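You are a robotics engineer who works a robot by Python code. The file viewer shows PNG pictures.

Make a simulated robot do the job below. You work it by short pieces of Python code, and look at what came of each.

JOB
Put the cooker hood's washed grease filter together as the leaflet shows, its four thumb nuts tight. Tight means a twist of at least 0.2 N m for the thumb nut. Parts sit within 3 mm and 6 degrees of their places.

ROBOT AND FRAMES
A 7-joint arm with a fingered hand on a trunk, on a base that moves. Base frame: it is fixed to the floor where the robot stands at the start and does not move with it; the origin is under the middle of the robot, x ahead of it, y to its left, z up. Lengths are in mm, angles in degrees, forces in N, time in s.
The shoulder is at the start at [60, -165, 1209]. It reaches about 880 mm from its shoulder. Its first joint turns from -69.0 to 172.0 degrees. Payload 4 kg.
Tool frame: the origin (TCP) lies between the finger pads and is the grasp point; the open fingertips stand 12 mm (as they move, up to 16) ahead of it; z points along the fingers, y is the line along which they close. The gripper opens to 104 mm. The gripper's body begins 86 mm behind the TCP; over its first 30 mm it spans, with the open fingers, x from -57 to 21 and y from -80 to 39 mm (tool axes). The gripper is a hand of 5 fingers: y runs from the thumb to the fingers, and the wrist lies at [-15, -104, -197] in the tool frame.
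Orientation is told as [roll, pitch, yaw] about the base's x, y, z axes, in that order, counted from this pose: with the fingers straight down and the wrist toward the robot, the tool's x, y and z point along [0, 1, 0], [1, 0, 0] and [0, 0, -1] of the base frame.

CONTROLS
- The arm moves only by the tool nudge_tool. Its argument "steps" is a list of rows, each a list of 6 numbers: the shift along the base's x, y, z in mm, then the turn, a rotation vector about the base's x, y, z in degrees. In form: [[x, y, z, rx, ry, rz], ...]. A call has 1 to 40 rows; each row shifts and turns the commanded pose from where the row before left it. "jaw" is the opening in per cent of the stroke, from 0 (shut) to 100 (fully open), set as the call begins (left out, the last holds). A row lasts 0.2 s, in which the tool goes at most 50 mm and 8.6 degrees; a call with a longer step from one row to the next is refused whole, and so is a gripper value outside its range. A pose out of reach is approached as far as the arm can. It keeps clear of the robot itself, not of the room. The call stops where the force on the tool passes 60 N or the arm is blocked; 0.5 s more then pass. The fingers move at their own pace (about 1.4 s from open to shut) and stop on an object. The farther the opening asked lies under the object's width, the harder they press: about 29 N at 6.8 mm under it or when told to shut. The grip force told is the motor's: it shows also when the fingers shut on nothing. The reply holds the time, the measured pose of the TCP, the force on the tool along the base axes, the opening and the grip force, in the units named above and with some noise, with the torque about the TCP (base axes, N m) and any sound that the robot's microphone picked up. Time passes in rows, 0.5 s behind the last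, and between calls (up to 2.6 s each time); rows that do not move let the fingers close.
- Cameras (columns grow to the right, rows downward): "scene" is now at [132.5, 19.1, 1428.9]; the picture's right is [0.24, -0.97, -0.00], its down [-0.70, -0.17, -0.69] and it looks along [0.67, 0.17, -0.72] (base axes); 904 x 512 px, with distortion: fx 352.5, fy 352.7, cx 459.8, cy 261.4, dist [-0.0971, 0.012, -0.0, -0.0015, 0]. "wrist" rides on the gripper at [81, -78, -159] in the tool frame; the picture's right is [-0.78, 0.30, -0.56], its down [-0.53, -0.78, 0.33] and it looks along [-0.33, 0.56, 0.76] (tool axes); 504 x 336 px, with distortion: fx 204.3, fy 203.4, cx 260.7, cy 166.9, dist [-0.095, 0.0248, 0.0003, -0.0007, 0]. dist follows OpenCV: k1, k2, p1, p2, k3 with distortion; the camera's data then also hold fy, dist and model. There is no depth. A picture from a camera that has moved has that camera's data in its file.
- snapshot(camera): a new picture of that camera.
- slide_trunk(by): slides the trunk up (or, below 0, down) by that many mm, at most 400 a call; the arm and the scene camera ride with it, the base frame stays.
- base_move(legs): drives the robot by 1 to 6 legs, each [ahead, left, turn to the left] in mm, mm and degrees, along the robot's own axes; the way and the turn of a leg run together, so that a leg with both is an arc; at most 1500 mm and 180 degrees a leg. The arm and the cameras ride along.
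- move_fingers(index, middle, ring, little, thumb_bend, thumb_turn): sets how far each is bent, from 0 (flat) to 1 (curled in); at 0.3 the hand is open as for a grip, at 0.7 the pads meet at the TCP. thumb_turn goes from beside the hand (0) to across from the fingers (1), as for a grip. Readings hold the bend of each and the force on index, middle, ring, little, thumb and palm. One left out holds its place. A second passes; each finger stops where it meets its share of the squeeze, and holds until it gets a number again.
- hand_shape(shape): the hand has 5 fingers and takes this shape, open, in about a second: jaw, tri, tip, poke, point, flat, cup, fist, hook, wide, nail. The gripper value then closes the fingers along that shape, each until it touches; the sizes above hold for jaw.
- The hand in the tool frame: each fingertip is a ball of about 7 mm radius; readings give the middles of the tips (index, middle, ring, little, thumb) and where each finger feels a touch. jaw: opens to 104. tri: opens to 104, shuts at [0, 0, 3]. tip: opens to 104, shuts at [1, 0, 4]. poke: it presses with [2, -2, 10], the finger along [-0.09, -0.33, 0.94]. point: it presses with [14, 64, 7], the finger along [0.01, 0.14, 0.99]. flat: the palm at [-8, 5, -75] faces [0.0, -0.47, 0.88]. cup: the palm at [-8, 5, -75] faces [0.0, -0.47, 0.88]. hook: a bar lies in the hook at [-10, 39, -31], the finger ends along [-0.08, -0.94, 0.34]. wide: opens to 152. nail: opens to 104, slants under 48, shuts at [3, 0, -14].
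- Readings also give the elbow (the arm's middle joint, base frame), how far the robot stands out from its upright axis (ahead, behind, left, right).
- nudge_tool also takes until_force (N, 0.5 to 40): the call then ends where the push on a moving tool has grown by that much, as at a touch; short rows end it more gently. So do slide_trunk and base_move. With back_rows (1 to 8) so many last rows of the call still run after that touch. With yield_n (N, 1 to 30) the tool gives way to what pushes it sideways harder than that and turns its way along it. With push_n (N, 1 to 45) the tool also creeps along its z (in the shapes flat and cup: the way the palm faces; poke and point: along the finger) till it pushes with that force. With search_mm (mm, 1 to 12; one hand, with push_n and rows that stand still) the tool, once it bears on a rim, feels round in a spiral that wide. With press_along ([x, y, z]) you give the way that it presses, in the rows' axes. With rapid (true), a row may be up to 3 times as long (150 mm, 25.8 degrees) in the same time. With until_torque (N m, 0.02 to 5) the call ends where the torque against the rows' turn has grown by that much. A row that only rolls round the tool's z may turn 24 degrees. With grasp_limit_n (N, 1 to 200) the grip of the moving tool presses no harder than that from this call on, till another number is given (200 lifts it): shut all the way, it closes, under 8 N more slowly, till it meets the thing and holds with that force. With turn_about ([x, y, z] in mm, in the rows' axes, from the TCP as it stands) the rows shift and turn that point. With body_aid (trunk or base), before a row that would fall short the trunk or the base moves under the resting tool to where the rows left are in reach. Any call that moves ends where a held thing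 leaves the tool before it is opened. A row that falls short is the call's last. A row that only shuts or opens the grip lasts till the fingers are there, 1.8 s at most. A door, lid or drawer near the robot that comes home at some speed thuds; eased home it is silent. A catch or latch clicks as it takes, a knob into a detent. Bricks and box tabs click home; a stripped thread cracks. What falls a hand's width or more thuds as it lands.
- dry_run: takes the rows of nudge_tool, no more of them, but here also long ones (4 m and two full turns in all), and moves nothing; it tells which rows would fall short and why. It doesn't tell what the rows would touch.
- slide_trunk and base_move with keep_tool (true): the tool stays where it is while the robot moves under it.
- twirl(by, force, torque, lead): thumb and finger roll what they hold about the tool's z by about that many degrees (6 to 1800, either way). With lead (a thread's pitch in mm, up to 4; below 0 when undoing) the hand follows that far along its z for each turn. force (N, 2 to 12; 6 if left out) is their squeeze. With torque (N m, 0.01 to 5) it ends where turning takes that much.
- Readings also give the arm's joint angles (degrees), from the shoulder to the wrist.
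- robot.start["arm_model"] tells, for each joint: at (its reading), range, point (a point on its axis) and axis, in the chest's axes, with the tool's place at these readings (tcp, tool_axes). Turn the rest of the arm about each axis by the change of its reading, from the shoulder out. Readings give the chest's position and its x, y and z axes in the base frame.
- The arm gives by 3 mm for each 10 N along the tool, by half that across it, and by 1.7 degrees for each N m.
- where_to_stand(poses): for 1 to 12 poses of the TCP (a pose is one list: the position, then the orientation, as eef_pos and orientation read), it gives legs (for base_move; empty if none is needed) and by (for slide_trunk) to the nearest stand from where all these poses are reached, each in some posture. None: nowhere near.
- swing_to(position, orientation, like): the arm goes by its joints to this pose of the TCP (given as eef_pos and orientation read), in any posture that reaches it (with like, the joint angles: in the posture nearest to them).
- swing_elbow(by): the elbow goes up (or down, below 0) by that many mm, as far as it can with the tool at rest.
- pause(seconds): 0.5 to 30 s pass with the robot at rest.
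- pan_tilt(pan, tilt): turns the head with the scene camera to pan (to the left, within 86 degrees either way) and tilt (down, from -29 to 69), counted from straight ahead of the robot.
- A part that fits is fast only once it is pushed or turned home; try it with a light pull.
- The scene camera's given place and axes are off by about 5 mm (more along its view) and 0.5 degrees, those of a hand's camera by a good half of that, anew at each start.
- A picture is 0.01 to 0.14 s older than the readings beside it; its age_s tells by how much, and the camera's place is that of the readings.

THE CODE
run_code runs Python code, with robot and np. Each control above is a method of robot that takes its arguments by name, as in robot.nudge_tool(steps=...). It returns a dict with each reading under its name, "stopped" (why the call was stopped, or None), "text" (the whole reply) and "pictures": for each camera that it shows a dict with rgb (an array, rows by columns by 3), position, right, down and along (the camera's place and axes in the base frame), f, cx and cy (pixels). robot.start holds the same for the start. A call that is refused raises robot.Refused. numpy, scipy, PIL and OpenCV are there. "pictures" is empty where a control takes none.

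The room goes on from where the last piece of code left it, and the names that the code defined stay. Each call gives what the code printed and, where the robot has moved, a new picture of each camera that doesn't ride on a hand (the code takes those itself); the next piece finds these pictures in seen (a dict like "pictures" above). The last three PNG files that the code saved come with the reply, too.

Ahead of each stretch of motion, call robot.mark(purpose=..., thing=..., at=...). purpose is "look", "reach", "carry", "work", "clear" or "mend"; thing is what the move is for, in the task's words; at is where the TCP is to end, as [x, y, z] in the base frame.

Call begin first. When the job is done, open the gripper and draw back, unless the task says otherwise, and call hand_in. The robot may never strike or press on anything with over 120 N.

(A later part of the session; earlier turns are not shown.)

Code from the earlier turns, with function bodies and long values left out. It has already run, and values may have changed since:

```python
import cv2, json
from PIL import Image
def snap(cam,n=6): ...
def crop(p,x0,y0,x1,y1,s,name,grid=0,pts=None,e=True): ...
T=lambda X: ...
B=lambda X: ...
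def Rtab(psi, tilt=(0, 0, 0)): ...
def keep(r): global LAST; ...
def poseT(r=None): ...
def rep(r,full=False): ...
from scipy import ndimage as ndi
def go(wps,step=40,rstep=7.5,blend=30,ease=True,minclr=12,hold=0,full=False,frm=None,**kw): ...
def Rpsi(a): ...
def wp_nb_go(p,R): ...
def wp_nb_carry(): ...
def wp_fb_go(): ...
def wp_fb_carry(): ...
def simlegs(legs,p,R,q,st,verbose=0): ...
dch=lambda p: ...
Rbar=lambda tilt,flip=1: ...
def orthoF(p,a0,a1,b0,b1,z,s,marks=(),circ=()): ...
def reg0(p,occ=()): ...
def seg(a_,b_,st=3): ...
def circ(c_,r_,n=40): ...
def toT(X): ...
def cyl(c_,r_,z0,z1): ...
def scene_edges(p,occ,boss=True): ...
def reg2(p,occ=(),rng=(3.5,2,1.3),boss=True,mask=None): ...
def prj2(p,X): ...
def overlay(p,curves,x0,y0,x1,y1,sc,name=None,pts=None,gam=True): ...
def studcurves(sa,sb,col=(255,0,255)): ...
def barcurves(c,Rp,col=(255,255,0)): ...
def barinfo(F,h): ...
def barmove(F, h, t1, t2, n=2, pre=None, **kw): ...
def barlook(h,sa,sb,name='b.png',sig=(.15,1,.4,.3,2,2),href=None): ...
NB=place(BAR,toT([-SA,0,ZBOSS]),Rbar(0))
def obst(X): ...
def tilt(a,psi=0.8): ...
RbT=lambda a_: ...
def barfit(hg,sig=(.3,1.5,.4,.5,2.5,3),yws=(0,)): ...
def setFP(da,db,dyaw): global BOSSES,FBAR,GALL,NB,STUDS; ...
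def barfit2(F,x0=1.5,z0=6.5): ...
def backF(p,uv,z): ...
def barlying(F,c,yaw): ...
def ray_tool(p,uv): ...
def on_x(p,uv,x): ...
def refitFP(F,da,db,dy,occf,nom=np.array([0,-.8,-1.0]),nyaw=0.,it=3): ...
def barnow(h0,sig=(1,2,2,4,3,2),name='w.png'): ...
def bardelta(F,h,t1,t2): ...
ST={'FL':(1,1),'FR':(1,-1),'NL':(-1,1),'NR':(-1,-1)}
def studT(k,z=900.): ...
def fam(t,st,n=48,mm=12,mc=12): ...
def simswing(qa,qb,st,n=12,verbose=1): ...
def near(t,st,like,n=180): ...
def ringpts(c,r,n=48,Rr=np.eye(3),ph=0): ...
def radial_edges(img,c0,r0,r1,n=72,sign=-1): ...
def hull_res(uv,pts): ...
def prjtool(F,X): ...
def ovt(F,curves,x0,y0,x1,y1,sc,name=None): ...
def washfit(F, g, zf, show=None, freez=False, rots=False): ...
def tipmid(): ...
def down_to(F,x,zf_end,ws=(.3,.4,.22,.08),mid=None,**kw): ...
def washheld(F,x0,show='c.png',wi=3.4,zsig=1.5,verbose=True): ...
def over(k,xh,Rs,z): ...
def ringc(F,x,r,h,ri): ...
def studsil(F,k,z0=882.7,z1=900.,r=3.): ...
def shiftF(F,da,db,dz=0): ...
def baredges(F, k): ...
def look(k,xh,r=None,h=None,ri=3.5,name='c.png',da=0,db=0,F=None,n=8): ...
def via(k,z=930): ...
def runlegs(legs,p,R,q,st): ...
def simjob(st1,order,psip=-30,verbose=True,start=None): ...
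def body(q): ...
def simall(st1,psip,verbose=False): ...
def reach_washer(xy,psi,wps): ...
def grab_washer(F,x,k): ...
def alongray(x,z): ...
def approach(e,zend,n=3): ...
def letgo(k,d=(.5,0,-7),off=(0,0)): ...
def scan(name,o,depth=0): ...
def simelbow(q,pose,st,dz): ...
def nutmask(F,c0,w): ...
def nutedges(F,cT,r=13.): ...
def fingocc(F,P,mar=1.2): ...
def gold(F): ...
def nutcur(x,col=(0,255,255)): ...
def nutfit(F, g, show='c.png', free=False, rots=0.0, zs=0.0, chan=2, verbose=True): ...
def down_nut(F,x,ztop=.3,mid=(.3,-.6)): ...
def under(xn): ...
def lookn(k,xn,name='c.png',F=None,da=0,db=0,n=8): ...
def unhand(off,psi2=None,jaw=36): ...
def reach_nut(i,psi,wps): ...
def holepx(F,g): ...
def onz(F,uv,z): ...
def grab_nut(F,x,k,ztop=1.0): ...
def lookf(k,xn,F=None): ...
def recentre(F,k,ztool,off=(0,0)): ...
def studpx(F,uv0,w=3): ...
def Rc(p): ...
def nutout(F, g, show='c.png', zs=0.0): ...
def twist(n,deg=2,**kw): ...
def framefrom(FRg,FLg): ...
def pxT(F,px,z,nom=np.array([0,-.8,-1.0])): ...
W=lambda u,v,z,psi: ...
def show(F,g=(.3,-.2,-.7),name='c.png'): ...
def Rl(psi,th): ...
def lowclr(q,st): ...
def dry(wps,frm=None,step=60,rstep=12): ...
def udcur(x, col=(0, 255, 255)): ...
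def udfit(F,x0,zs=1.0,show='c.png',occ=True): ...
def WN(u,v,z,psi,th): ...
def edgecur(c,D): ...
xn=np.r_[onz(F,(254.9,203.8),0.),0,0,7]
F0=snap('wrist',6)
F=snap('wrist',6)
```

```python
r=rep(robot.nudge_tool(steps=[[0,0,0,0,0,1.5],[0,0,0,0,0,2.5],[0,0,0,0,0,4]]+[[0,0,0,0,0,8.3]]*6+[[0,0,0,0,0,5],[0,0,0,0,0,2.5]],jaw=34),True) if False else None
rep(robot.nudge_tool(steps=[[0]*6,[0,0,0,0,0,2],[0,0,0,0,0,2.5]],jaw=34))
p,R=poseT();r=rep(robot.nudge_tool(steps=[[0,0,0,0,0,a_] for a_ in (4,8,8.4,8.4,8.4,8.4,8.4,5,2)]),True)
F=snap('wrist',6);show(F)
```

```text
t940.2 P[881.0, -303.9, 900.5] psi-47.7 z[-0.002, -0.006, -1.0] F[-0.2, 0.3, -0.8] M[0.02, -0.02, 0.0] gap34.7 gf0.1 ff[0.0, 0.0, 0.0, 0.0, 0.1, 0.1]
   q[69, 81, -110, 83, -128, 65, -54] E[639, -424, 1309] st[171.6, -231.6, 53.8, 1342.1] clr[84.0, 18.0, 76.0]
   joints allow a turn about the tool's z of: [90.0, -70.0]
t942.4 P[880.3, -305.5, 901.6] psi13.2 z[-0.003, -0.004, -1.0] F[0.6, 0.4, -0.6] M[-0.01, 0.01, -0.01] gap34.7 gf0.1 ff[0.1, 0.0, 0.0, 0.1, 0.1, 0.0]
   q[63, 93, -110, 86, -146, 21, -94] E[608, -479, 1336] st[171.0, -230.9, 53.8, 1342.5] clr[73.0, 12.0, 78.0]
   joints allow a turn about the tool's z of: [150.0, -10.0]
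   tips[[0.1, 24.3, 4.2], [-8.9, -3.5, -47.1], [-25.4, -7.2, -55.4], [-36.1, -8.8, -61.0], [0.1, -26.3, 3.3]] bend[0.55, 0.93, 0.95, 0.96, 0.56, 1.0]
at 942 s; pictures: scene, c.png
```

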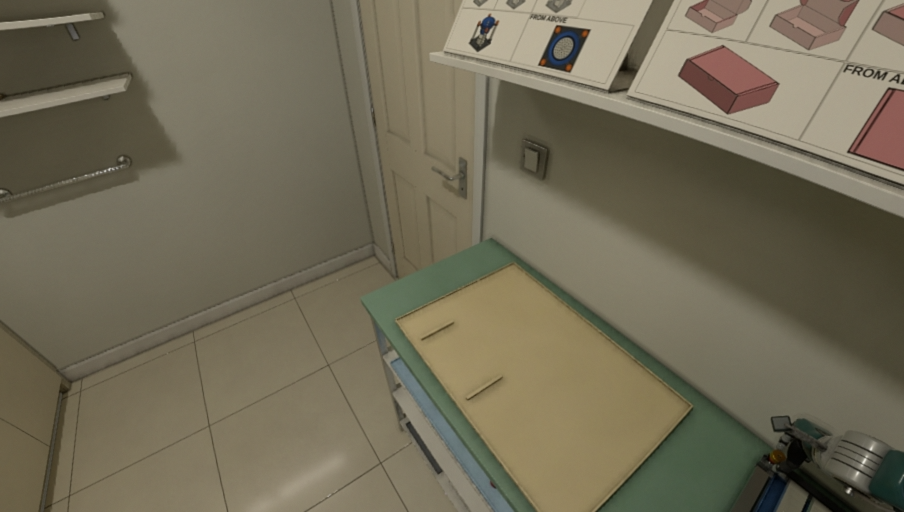

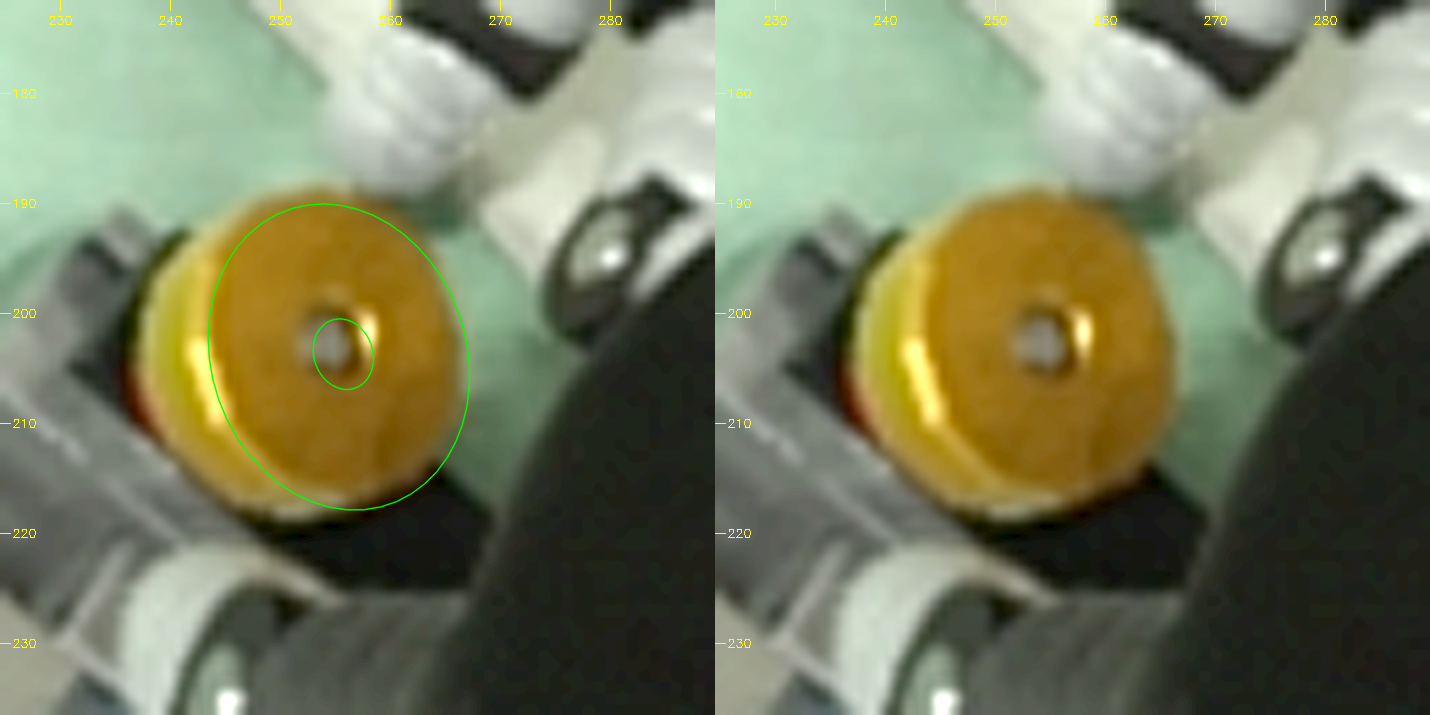

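```python
p,R=poseT();c1=onz(F,(254.4,202.8),-1.2);c0_=onz(F,(256.1,203.8),-1.2);print(c1,c0_)
d=R@np.r_[(c1-c0_)[:2]*.8,0]
r=rep(robot.nudge_tool(steps=[B(d).tolist()+[0,0,0],[0]*6,[0]*6,[0]*6],jaw=0,grasp_limit_n=22),True)
r=twist(23,deg=3,until_torque=.29)
F=snap('wrist',6);show(F)
```

```text
[ 2.14175174 -0.36857048 -1.2       ] [ 0.15902809 -0.35555675 -1.2       ]
t943.7 P[879.9, -303.0, 900.1] psi13.1 z[0.001, -0.005, -1.0] F[1.1, -1.0, 0.2] M[0.02, -0.0, -0.01] gap18.7 gf22.2 ff[21.4, 0.1, 0.0, 0.0, 20.1, 0.1]
   q[63, 93, -110, 87, -147, 22, -93] E[607, -477, 1333] st[171.4, -231.2, 53.8, 1342.5] clr[72.0, 13.0, 78.0]
   mean force: [0.42, 0.06, 0.03] / touch: [[1.3, 12.4, 4.0], -, -, -, [-0.1, -13.9, 2.3]] / joints allow a turn about the tool's z of: [150.0, -10.0]
   tips[[2.0, 16.1, 3.2], [-8.9, -4.2, -51.1], [-25.3, -7.4, -59.4], [-36.3, -7.7, -66.7], [0.9, -17.7, 2.9]] bend[0.62, 0.96, 0.98, 0.99, 0.62, 1.0]
t950.3 P[880.1, -303.1, 900.4] psi-55.2 z[0.002, -0.0, -1.0] F[-1.1, 0.2, -2.4] M[-0.01, -0.02, 0.16] gap16.6 gf21.5 ff[21.2, 0.0, 0.0, 0.1, 21.2, 0.0]
   q[69, 79, -109, 80, -125, 69, -50] E[645, -415, 1305] st[170.6, -231.5, 53.8, 1344.7] clr[89.0, 8.0, 76.0]
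   touch: [[-0.1, 11.6, 3.7], -, -, -, [-0.3, -13.1, 1.6]] / joints allow a turn about the tool's z of: [80.0, -80.0]
   tips[[-0.2, 15.5, 4.4], [-9.2, -3.3, -58.2], [-24.6, -3.4, -66.3], [-36.8, -5.0, -70.8], [-0.5, -17.7, 1.4]] bend[0.63, 1.0, 1.0, 1.0, 0.62, 1.0]
at 950 s; pictures: scene, c.png
```

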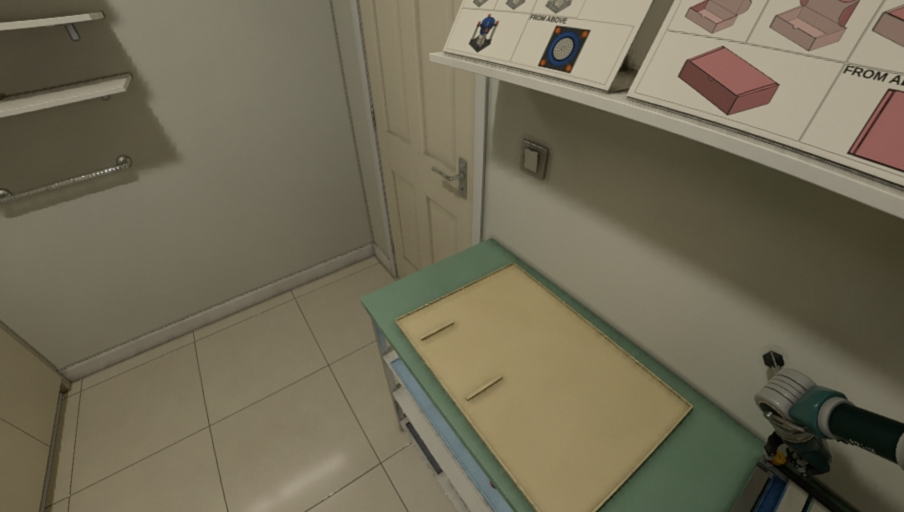

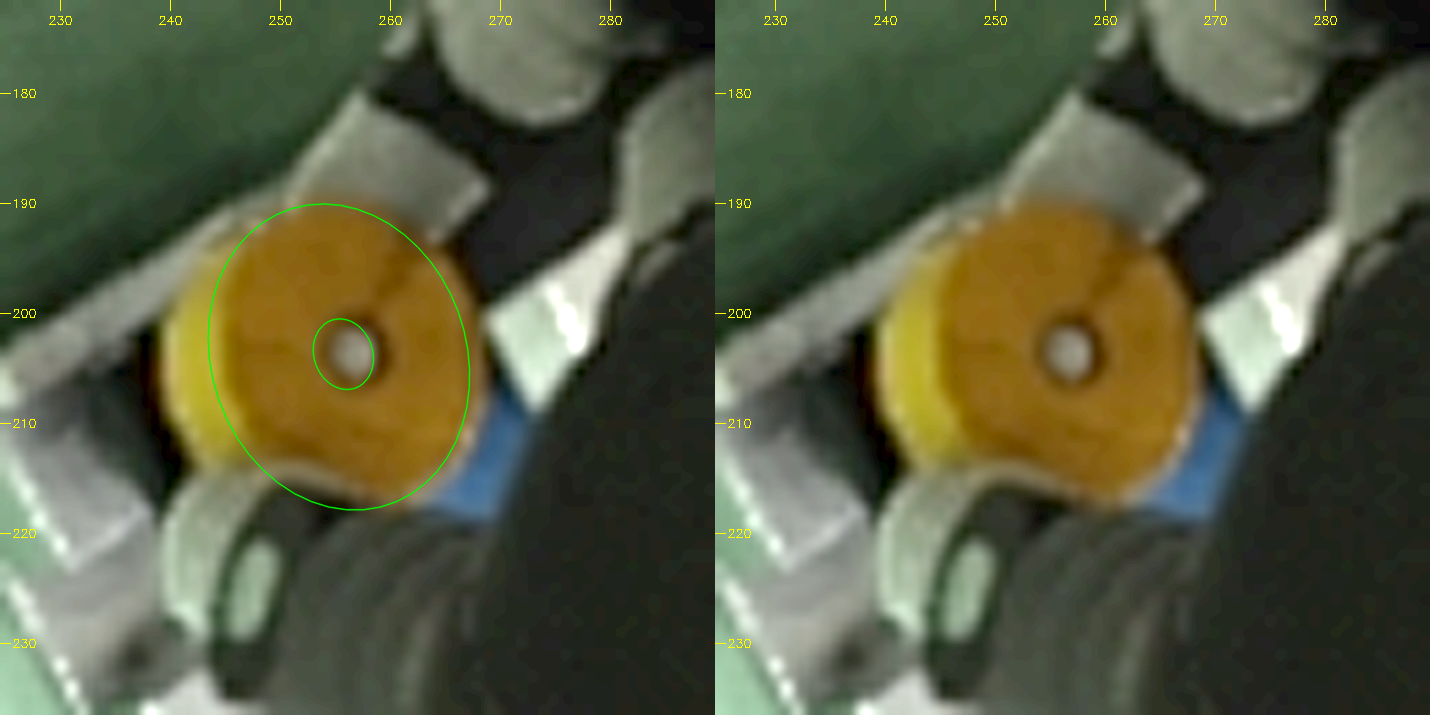

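```python
def mz(n=6):
    ms=[];fs=[]
    for i in range(n):
        r_=keep(robot.pause(seconds=.5));ms.append(r_['ft_torque'][2]);fs.append(T(r_['contact_force']))
    print('Mz',ms,np.mean(ms).round(3),'F',np.mean(fs,0).round(1));return np.mean(ms)
mz(6);
```

```text
Mz [0.18, 0.17, 0.17, 0.11, 0.19, 0.15] 0.162 F [-0.9 -0.3 -2.6]
at 953 s; pictures: scene
```

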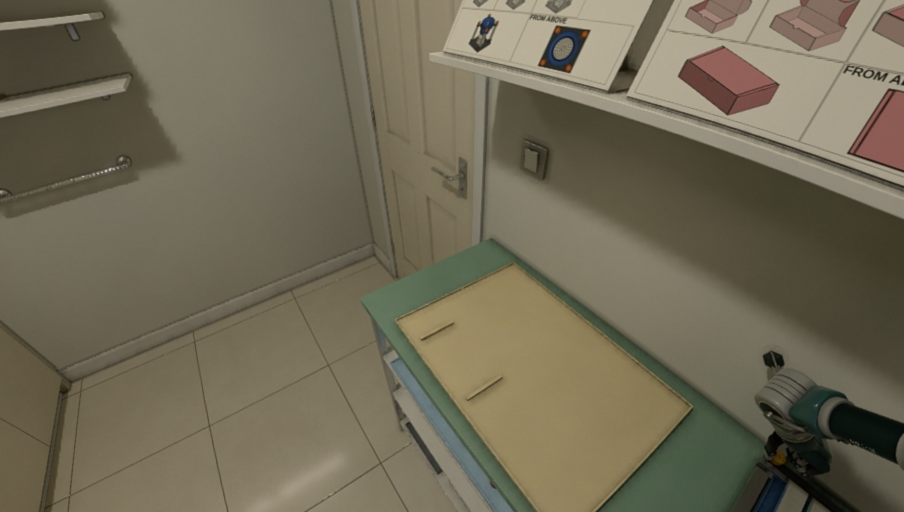

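```python
def regrip(back,px_goal=(256.1,203.8)):
    rep(robot.nudge_tool(steps=[[0]*6,[0,0,0,0,0,2],[0,0,0,0,0,2.5]],jaw=34))
    n=int(np.ceil((back-4.5-11)/8.4));a_=(back-4.5-11)/n
    rep(robot.nudge_tool(steps=[[0,0,0,0,0,v_] for v_ in [4]+[a_]*n+[5,2]]))
    F=snap('wrist',6);I=F['rgbf'];Gd=ndi.gaussian_filter(gold(F),1.5);w=5;y0,x0=204,255
    S_=cv2.resize(Gd[y0-w:y0+w+1,x0-w:x0+w+1],None,fx=10,fy=10,interpolation=cv2.INTER_CUBIC);j=np.unravel_index(S_.argmin(),S_.shape);px=np.array([x0-w+(j[1]+.5)/10-.5,y0-w+(j[0]+.5)/10-.5])+[.2,0]
    p,R=poseT();dd=(onz(F,px,-1.2)-onz(F,px_goal,-1.2))[:2]*.8;print('stud px',px,'move',dd.round(2));show(F,name='d.png')
    if np.linalg.norm(dd)>3: raise RuntimeError('off')
    return rep(robot.nudge_tool(steps=[B(R@np.r_[dd,0]).tolist()+[0,0,0],[0]*6,[0]*6,[0]*6],jaw=0,grasp_limit_n=22),True)
regrip(68)
r=twist(8,deg=3,until_torque=.32);m1=mz(3)
```

```text
t955.4 P[879.0, -303.6, 902.3] psi-50.9 z[-0.001, 0.001, -1.0] F[0.8, -0.4, -0.3] M[0.01, -0.01, 0.01] gap35.4 gf0.0 ff[0.0, 0.0, 0.0, 0.1, 0.0, 0.1]
   q[69, 80, -109, 82, -127, 67, -52] E[645, -419, 1309] st[171.0, -231.6, 53.8, 1343.3] clr[87.0, 15.0, 76.0]
   joints allow a turn about the tool's z of: [80.0, -70.0]
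t958.1 P[880.3, -302.7, 902.1] psi12.2 z[-0.003, -0.002, -1.0] F[0.5, -0.2, 0.2] M[-0.01, -0.02, 0.02] gap35.3 gf0.0 ff[0.1, 0.0, 0.0, 0.0, 0.0, 0.0]
   q[62, 92, -110, 86, -147, 22, -92] E[608, -477, 1334] st[171.1, -232.6, 53.8, 1344.5] clr[73.0, 13.0, 77.0]
   joints allow a turn about the tool's z of: [150.0, -10.0]
stud px [256.85 203.75] move [-0.57  0.35]
t960.2 P[878.5, -298.2, 898.6] psi12.7 z[-0.004, 0.003, -1.0] F[-1.5, 5.8, -0.4] M[0.01, 0.02, 0.07] gap19.6 gf22.0 ff[19.9, 0.0, 0.0, 0.0, 19.0, 0.1]
   q[62, 92, -110, 86, -147, 22, -92] E[610, -478, 1334] st[171.6, -230.9, 53.8, 1342.5] clr[72.0, 13.0, 77.0]
   mean force: [-2.75, 2.96, -0.14] / touch: [[-0.7, 11.7, 2.8], -, -, -, [-2.0, -11.7, 2.8]] / joints allow a turn about the tool's z of: [150.0, -10.0]
   tips[[-0.2, 15.4, 2.4], [-8.9, -3.0, -57.0], [-24.4, -5.7, -64.0], [-36.3, -6.7, -70.2], [0.3, -17.1, 3.3]] bend[0.64, 1.0, 1.0, 1.0, 0.63, 1.0]
t962.3 P[881.2, -296.6, 901.5] psi-11.0 z[-0.001, 0.011, -1.0] F[2.8, 7.9, -0.3] M[0.02, -0.01, 0.18] gap18.2 gf22.0 ff[24.4, 0.0, 0.0, 0.0, 17.8, 0.1]
   q[63, 89, -108, 89, -145, 41, -74] E[620, -466, 1328] st[173.1, -228.7, 53.8, 1344.5] clr[72.0, 8.0, 74.0]
   touch: [[-1.3, 12.7, 3.2], -, -, -, [-1.9, -9.8, 1.9]] / joints allow a turn about the tool's z of: [120.0, -30.0]
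   tips[[1.3, 14.0, 2.9], [-8.9, -2.9, -58.2], [-24.3, -3.6, -66.6], [-36.7, -5.5, -70.3], [-2.4, -15.0, 2.5]] bend[0.65, 1.0, 1.0, 1.0, 0.63, 1.0]
Mz [0.2, 0.18, 0.2] 0.193 F [ 2.5  7.5 -0.4]
at 964 s; pictures: scene, d.png
```

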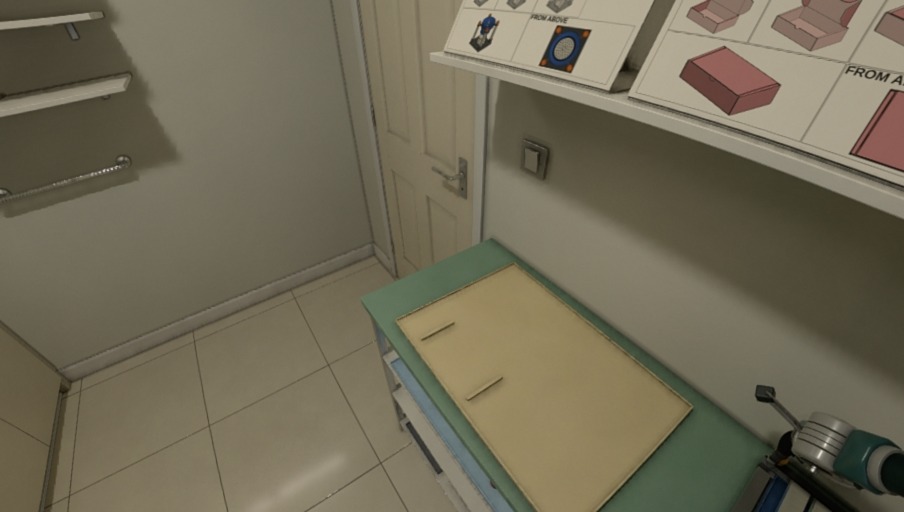

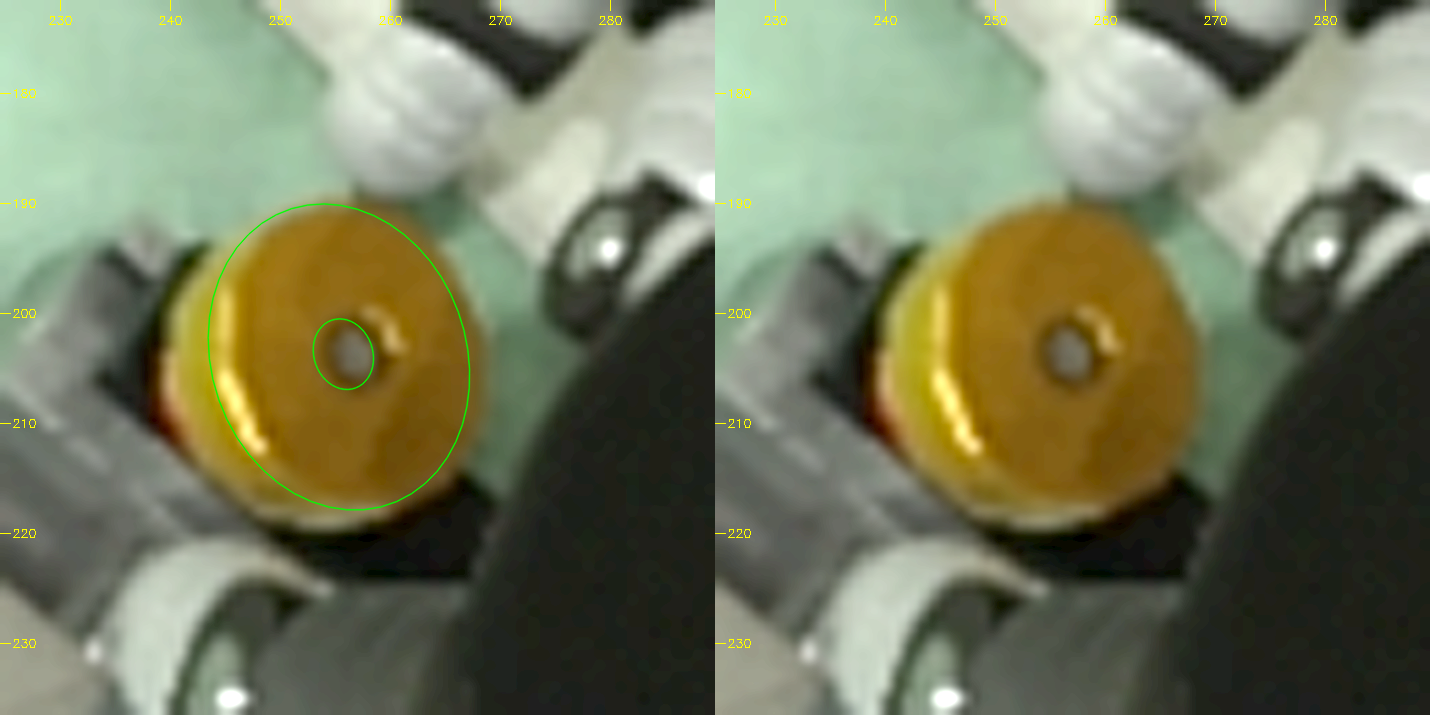

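```python
rows=[np.r_[B([.7,2.4,0]),0,0,-2].tolist()]*2+[[0,0,0,0,0,-3]]*13
r=rep(robot.nudge_tool(steps=rows,until_torque=.15),True);m2=mz(4)
F=snap('wrist',6);show(F)
```

```text
t967.1 P[886.3, -295.9, 903.8] psi-48.2 z[0.012, 0.01, -1.0] F[2.2, 2.0, -0.7] M[-0.01, 0.01, 0.0] gap0.0 gf21.2 ff[0.0, 0.0, 0.0, 0.0, 0.0, 0.0]
   q[63, 80, -102, 82, -129, 66, -54] E[642, -417, 1305] st[171.7, -231.4, 53.7, 1344.2] clr[87.0, 12.0, 80.0]
   STOP stopped in row 15: the held thing left the tool; the commanded pose is now the measured one
   joints allow a turn about the tool's z of: [80.0, -70.0] / stopped in row 15: the held thing left the tool; the commanded pose is now the measured one
   tips[[2.1, 1.9, 3.6], [-7.7, -4.0, -56.0], [-24.9, -6.5, -63.7], [-35.5, -6.7, -68.6], [7.9, 2.1, 1.2]] bend[0.71, 0.99, 1.0, 1.0, 0.7, 0.99]
Mz [-0.01, 0.02, 0.0, -0.01] 0.0 F [2.1 0.6 0.8]
at 969 s; pictures: scene, c.png
```

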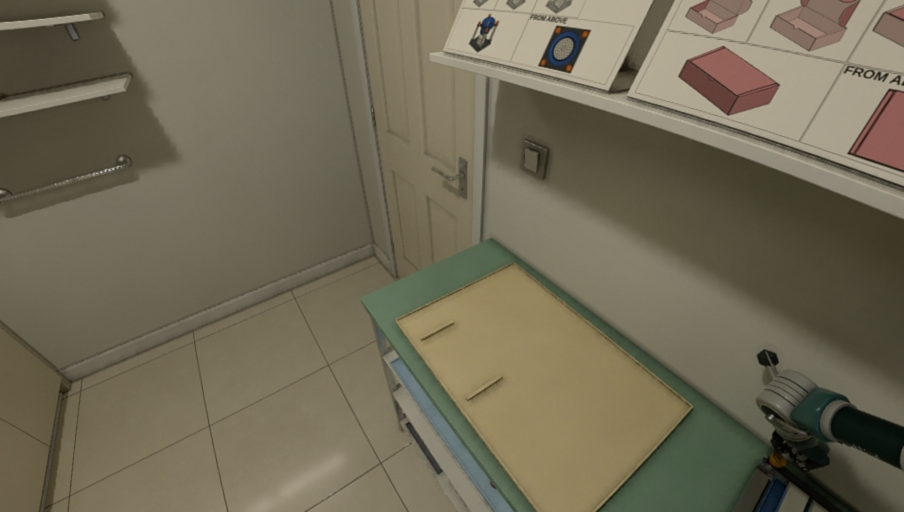

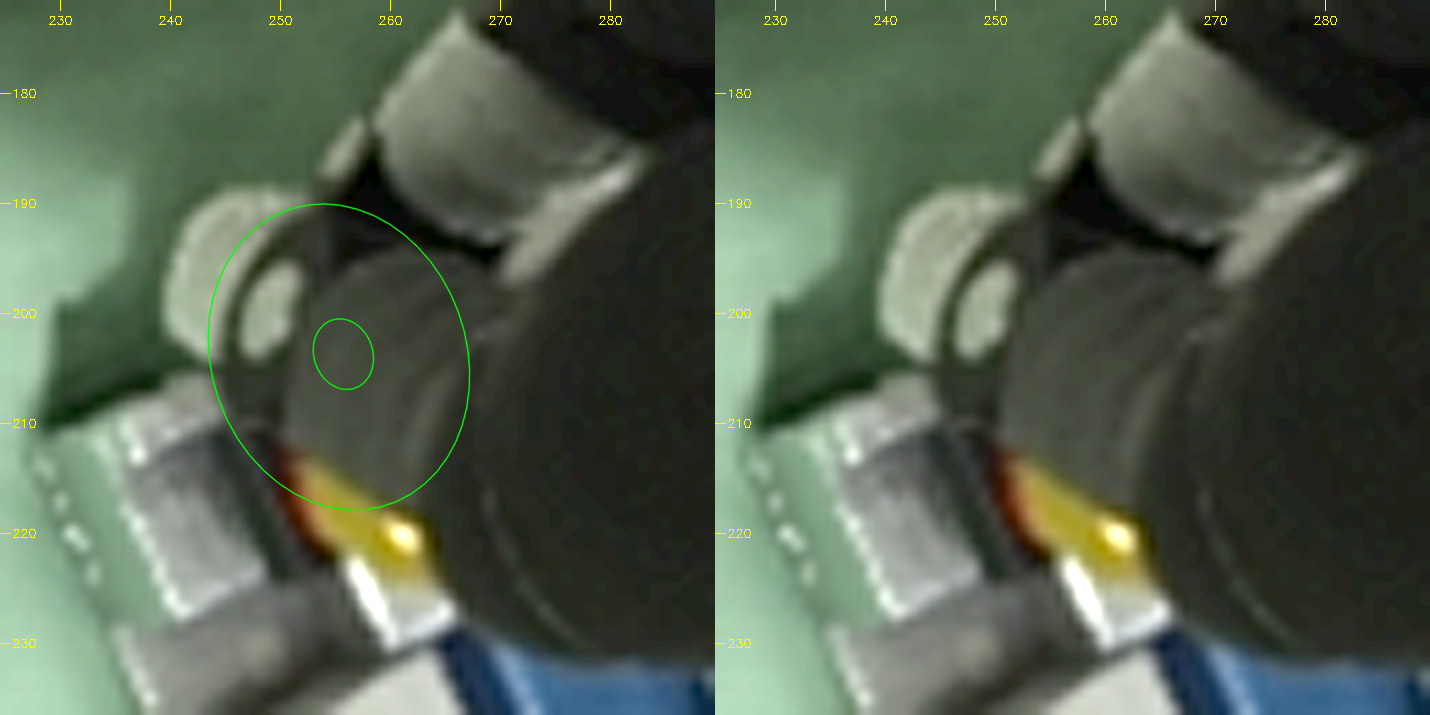

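```python
p,R=poseT()
robot.mark(purpose='mend',thing='thumb nut',at=B(p+[-4,-4,24]).tolist())
rep(robot.nudge_tool(steps=[[0,0,5,0,0,0],[0,0,9,0,0,0]]))
p,R=poseT()
go([(p+[-6,-6,10],Rtab(-22))],step=10,jaw=38,minclr=5,hold=1,full=True)
F=snap('wrist',8);S=snap('scene',4)
Image.fromarray(F['rgb']).resize((1512,1008),Image.BICUBIC).save('w.png');crop(F,220,180,290,250,12,'c.png',grid=10);
```

```text
t970.5 P[887.0, -295.0, 917.5] psi-48.3 z[0.007, 0.006, -1.0] F[-0.1, -0.8, 0.8] M[0.02, -0.03, 0.01] gap0.0 gf22.4 ff[0.0, 0.1, 0.1, 0.0, 0.0, 0.0]
   q[64, 82, -102, 83, -129, 68, -56] E[640, -427, 1309] st[171.2, -231.4, 53.8, 1344.3] clr[92.0, 14.0, 77.0]
   joints allow a turn about the tool's z of: [90.0, -70.0]
t971.9 P[880.6, -300.7, 928.7] psi-22.1 z[-0.004, -0.0, -1.0] F[0.2, -0.2, 0.2] M[0.01, 0.04, 0.0] gap41.1 gf0.1 ff[0.1, 0.0, 0.1, 0.1, 0.0, 0.0]
   q[62, 90, -102, 91, -139, 53, -72] E[616, -464, 1329] st[171.1, -231.8, 53.8, 1344.3] clr[82.0, 12.0, 74.0]
   joints allow a turn about the tool's z of: [120.0, -40.0]
   tips[[-0.1, 27.6, 4.2], [-7.8, -4.0, -46.9], [-24.1, -6.4, -54.7], [-36.0, -8.1, -61.6], [0.5, -28.1, 3.3]] bend[0.54, 0.93, 0.95, 0.96, 0.53, 1.0]
at 972 s; pictures: scene, w.png, c.png
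```

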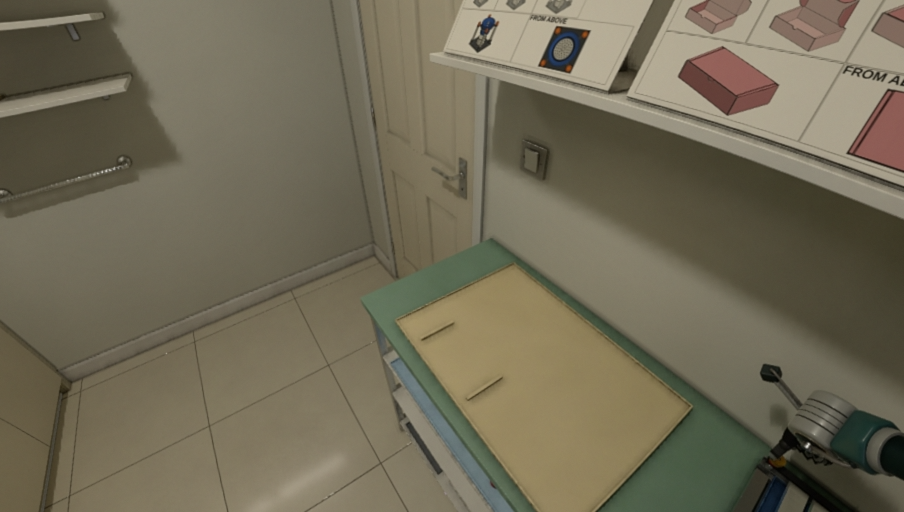

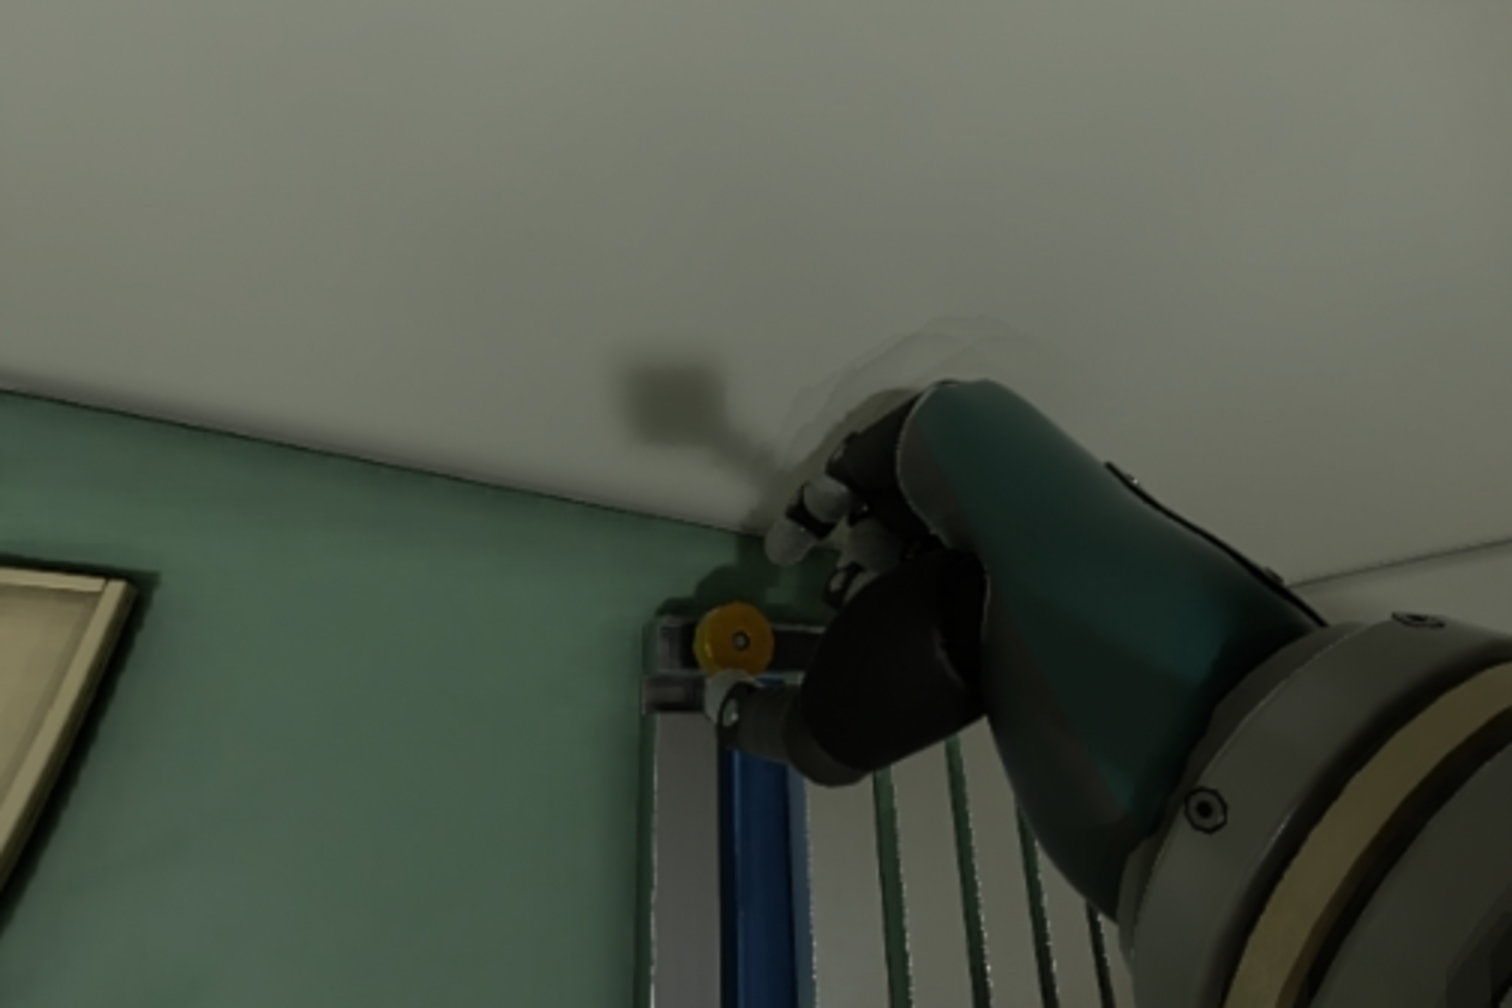

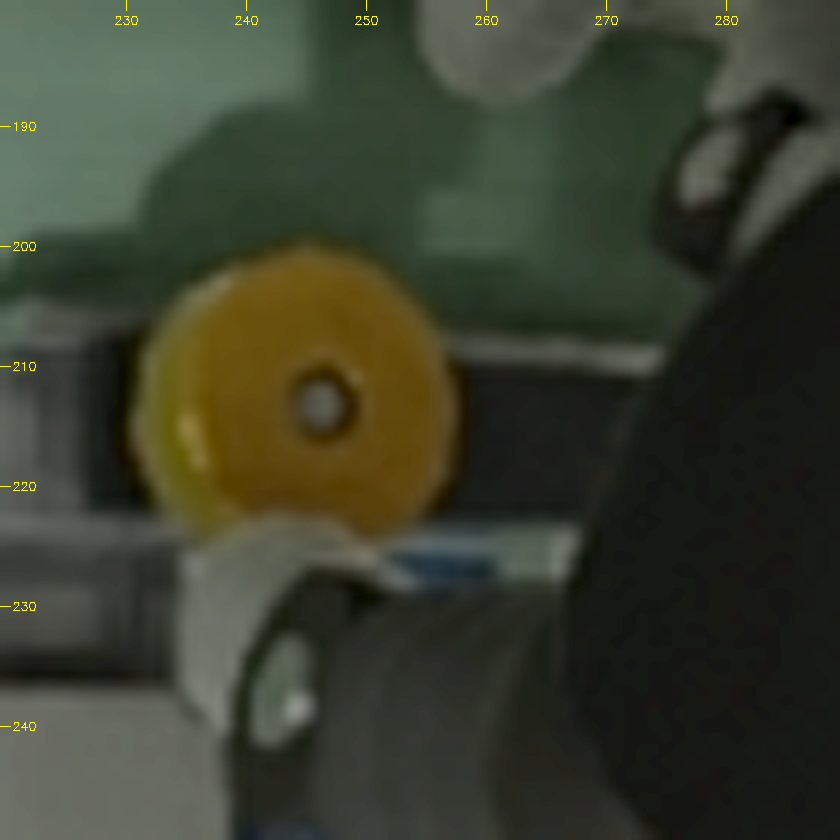

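```python
px=np.array([246.5,213.2]);Pn=pxT(F,px,900,np.array([.3,-.8,-1.4]));print(Pn)
res=refitFP(F,*framefrom([Pn[0]+10,Pn[1]-300],Pn[:2]),lambda:NB+FBAR,nom=np.array([.3,-.8,-1.4]),it=4)
print({k:studT(k).round(1).tolist() for k in ST})
F['off']=np.zeros(3);F.pop('cam',None);F.pop('tool',None);reg2(F,NB+FBAR);print(prj2(F,studT('FL')))
t,R=F['tool'];cs=onz(F,px,t[2]-900);print(cs)
```

```text
[ 877.67825788 -305.92306037  900.        ]
reg2 [-0.32 -1.58 -0.55  0.01  0.01  0.05] 129 0.29 tool in frame [106.3  154.28 926.22]
   -> [-19.05   0.48   1.03]
reg2 [-0.37 -0.93 -0.68  0.01  0.    0.02] 133 0.3 tool in frame [105.6 154.2 926.1]
   -> [-18.41   0.61   1.01]
reg2 [ 0.08 -0.77 -0.61  0.01  0.   -0.  ] 131 0.3 tool in frame [105.39 154.23 926.17]
   -> [-18.19   0.58   1.01]
reg2 [ 0.24 -0.83 -0.64  0.01  0.   -0.  ] 132 0.3 tool in frame [105.33 154.19 926.15]
   -> [-18.13   0.61   1.02]
{'FL': [879.3, -305.2, 900.0], 'FR': [889.0, -605.0, 900.0], 'NL': [674.4, -311.8, 900.0], 'NR': [684.1, -611.6, 900.0]}
reg2 [ 0.36 -0.78 -0.63  0.01  0.    0.  ] 132 0.3 tool in frame [105.39 154.2  926.15]
[[245.50468011 211.71803355]]
[-6.61136459 -1.76809789 26.15092773]
at 972 s; pictures: none, as the robot has not moved
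```

```python
shiftF(F,0,0);p,R=poseT();cs=onz(F,px,26.6);d=R@np.array([cs[0]-.2,cs[1]+.4,0]);d[2]=-27.4
robot.mark(purpose='mend',thing='thumb nut',at=B(p+d).tolist())
ws=[(.6,.22),(.4,.33),(0,.28),(0,.12),(0,.05)]
r=rep(robot.nudge_tool(steps=[B([d[0]*l,d[1]*l,d[2]*w]).tolist()+[0,0,l*12] for l,w in ws]+[[0]*6],jaw=35),True)
def findstud(F,w=5):
    Gd=ndi.gaussian_filter(gold(F),1.5);y0,x0=204,255
    S_=cv2.resize(Gd[y0-w:y0+w+1,x0-w:x0+w+1],None,fx=10,fy=10,interpolation=cv2.INTER_CUBIC);j=np.unravel_index(S_.argmin(),S_.shape);return np.array([x0-w+(j[1]+.5)/10-.5,y0-w+(j[0]+.5)/10-.5])+[.2,0]
F=snap('wrist',8);px=findstud(F);F['off']=np.zeros(3);reg2(F,NB+FBAR);print(px,onz(F,px,F['tool'][0][2]-900.2));show(F)
```

```text
t973.2 P[875.2, -306.7, 898.5] psi-9.9 z[-0.003, 0.004, -1.0] F[-0.0, 0.9, -0.7] M[-0.01, -0.01, -0.01] gap37.1 gf0.1 ff[0.0, 0.0, 0.1, 0.0, 0.0, 0.1]
   q[58, 90, -104, 90, -146, 40, -74] E[615, -471, 1328] st[171.1, -231.9, 53.8, 1344.3] clr[67.0, 14.0, 76.0]
   joints allow a turn about the tool's z of: [130.0, -30.0]
   tips[[-0.7, 25.4, 3.9], [-8.0, -2.6, -48.4], [-24.1, -6.4, -54.7], [-36.0, -8.1, -61.6], [0.4, -25.9, 2.8]] bend[0.56, 0.93, 0.95, 0.96, 0.55, 1.0]
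reg2 [ 0.02 -0.65 -0.79  0.    0.01  0.04] 101 0.28 tool in frame [ 98.73 148.33 898.49]
[255.65 203.55] [ 0.93231389 -0.62248772 -1.70954297]
at 973 s; pictures: scene, c.png
```

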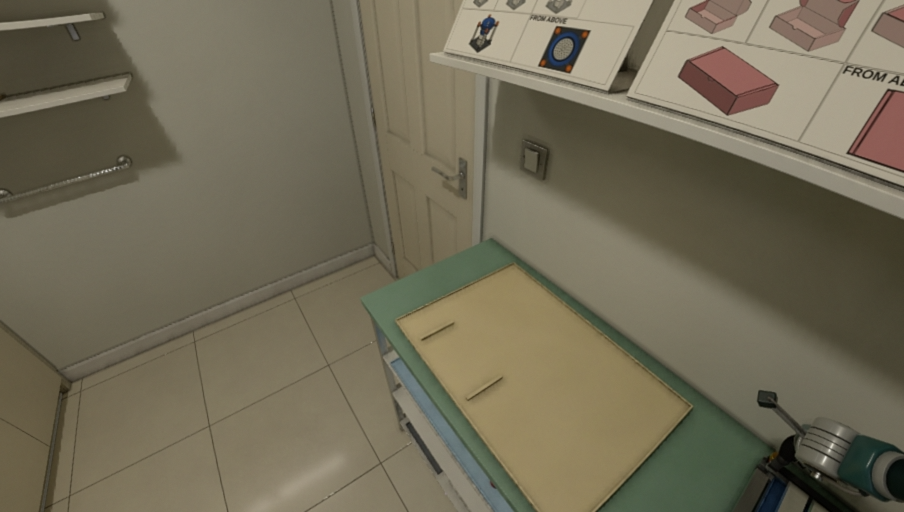

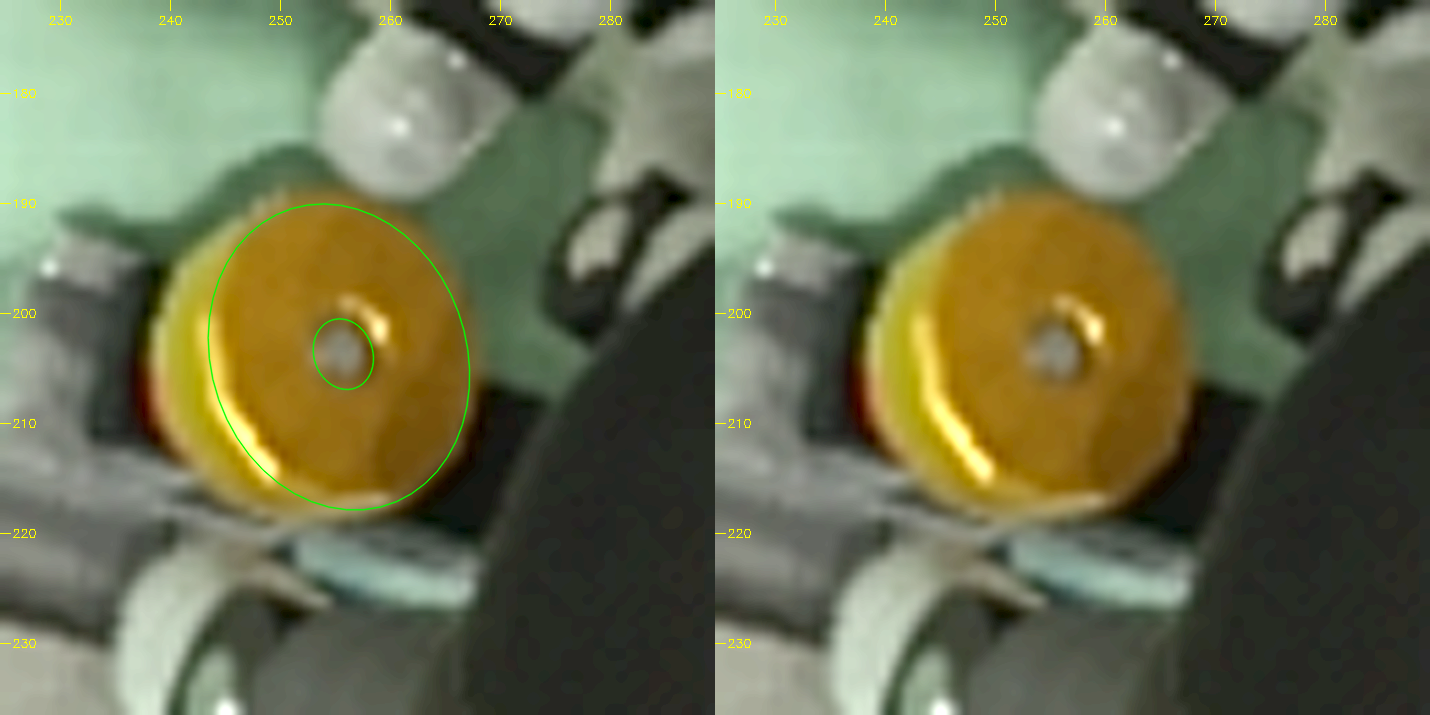

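```python
robot.mark(purpose='work',thing='thumb nut',at=B(poseT()[0]).tolist())
r=rep(robot.nudge_tool(steps=[[0]*6]*3,jaw=0,grasp_limit_n=21),True)
if np.linalg.norm(r['contact_force'][:2])<3:
    r=twist(9,deg=2.8,until_torque=.3);m1=mz(3)
F=snap('wrist',6);show(F)
```

```text
t974.9 P[875.3, -306.6, 898.3] psi-9.9 z[-0.003, 0.002, -1.0] F[-0.9, -0.1, 0.0] M[0.01, -0.01, -0.01] gap19.4 gf21.1 ff[19.0, 0.1, 0.0, 0.0, 19.5, 0.1]
   q[58, 90, -104, 89, -146, 40, -74] E[615, -471, 1328] st[171.1, -231.7, 53.8, 1344.3] clr[67.0, 13.0, 76.0]
   mean force: [-0.25, -0.36, -0.01] / touch: [[2.8, 11.1, 3.9], -, -, -, [-0.7, -14.0, 4.1]] / joints allow a turn about the tool's z of: [130.0, -30.0]
   tips[[3.2, 14.2, 3.7], [-8.9, -3.5, -53.6], [-24.8, -7.4, -60.1], [-36.4, -6.3, -66.8], [-2.2, -18.0, 2.7]] bend[0.64, 0.97, 0.98, 1.0, 0.62, 1.0]
t978.4 P[876.8, -306.5, 900.4] psi-34.7 z[0.001, 0.001, -1.0] F[-1.6, 1.3, 0.0] M[0.03, 0.02, 0.18] gap18.7 gf20.9 ff[19.6, 0.0, 0.0, 0.0, 21.2, 0.0]
   q[59, 85, -101, 87, -136, 58, -60] E[629, -441, 1314] st[170.2, -231.6, 53.8, 1342.8] clr[72.0, 19.0, 80.0]
   touch: [[-0.5, 11.6, 3.9], -, -, -, [1.4, -14.1, 3.0]] / joints allow a turn about the tool's z of: [100.0, -60.0]
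   tips[[0.4, 15.4, 2.8], [-7.9, -2.3, -59.0], [-25.0, -3.8, -65.1], [-36.3, -4.9, -70.8], [2.5, -18.4, 3.2]] bend[0.64, 1.0, 1.0, 1.0, 0.61, 1.0]
Mz [0.16, 0.16, 0.11] 0.143 F [-1.7  0.   0.1]
at 980 s; pictures: scene, c.png
```

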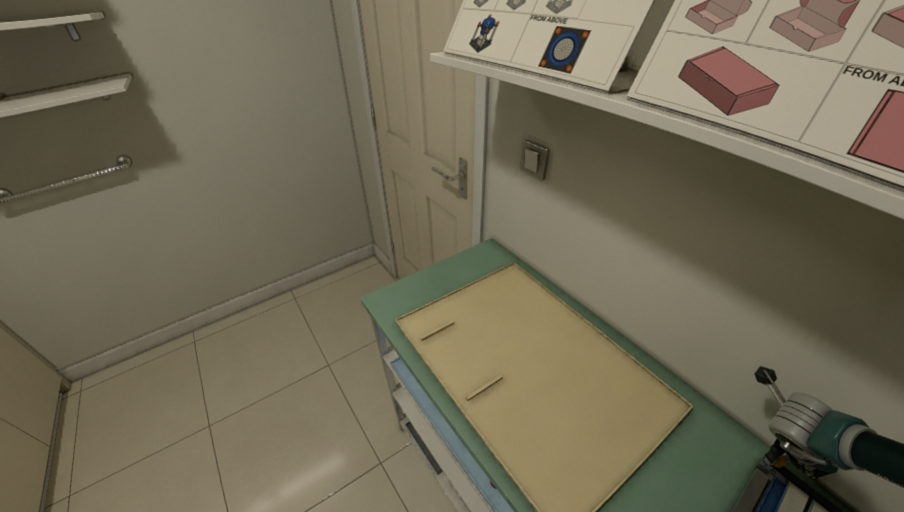

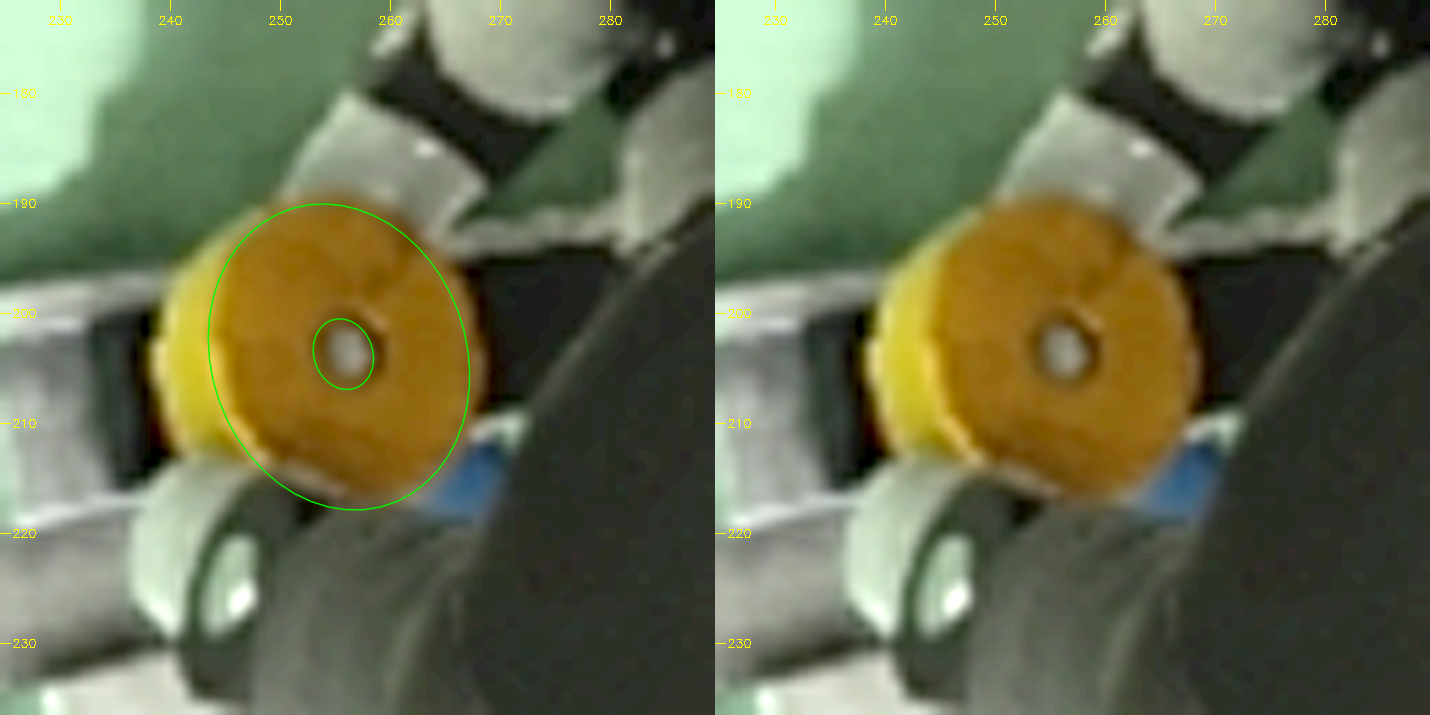

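```python
def phase(F,z=-1.2,px=None,show_=None):
    px=findstud(F) if px is None else px;c=onz(F,px,z);I=F['rgbf'];out=[]
    chans=[np.log(I[...,0]+8),gold(F)*2]
    for zz,angs in ((z,np.arange(140,246,2.)),(z+8.5,np.arange(-55,36,2.))):
        for a_ in angs:
            rs=np.arange(10.5,16,.05);d_=np.array([np.cos(np.radians(a_)),np.sin(np.radians(a_)),0]);uv=prjtool(F,np.r_[c[:2],zz]+rs[:,None]*d_)
            pr=np.array([ndi.map_coordinates(np.log(I[...,k]+10),[uv[:,1],uv[:,0]],order=3) for k in range(3)]);g_=np.linalg.norm(pr[:,16:]-pr[:,:-16],axis=0);j=g_.argmax()
            lo=max(0,j-12);w=np.maximum(g_[lo:j+13]-.6*g_[j],0);out.append((a_,(rs[8:-8][lo:j+13]*w).sum()/w.sum(),g_[j],zz>z))
    o=np.array(out);res=[]
    for side_ in (0,1):
        m=o[o[:,3]==side_];a=np.radians(m[:,0]);s0=(m[:,0]-m[:,0].mean())/50;A=np.c_[np.ones(len(a)),s0,s0**2,s0**3,np.cos(12*a),np.sin(12*a)]
        w=np.ones(len(a))
        for _ in range(5):
            co=np.linalg.lstsq(A*w[:,None],m[:,1]*w,rcond=None)[0];rr=m[:,1]-A@co;w=1/np.sqrt(1+(rr/.15)**2)
        res.append((round(np.degrees(np.arctan2(co[5],co[4]))/12%30,1),round(np.hypot(co[4],co[5]),2),round(np.median(np.abs(rr)),2)))
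    return res,o
import matplotlib
```

```text
Traceback (most recent call last):
  File "code372", line 18, in <module>
    import matplotlib
ModuleNotFoundError: No module named 'matplotlib'
at 980 s; pictures: none, as the robot has not moved
```

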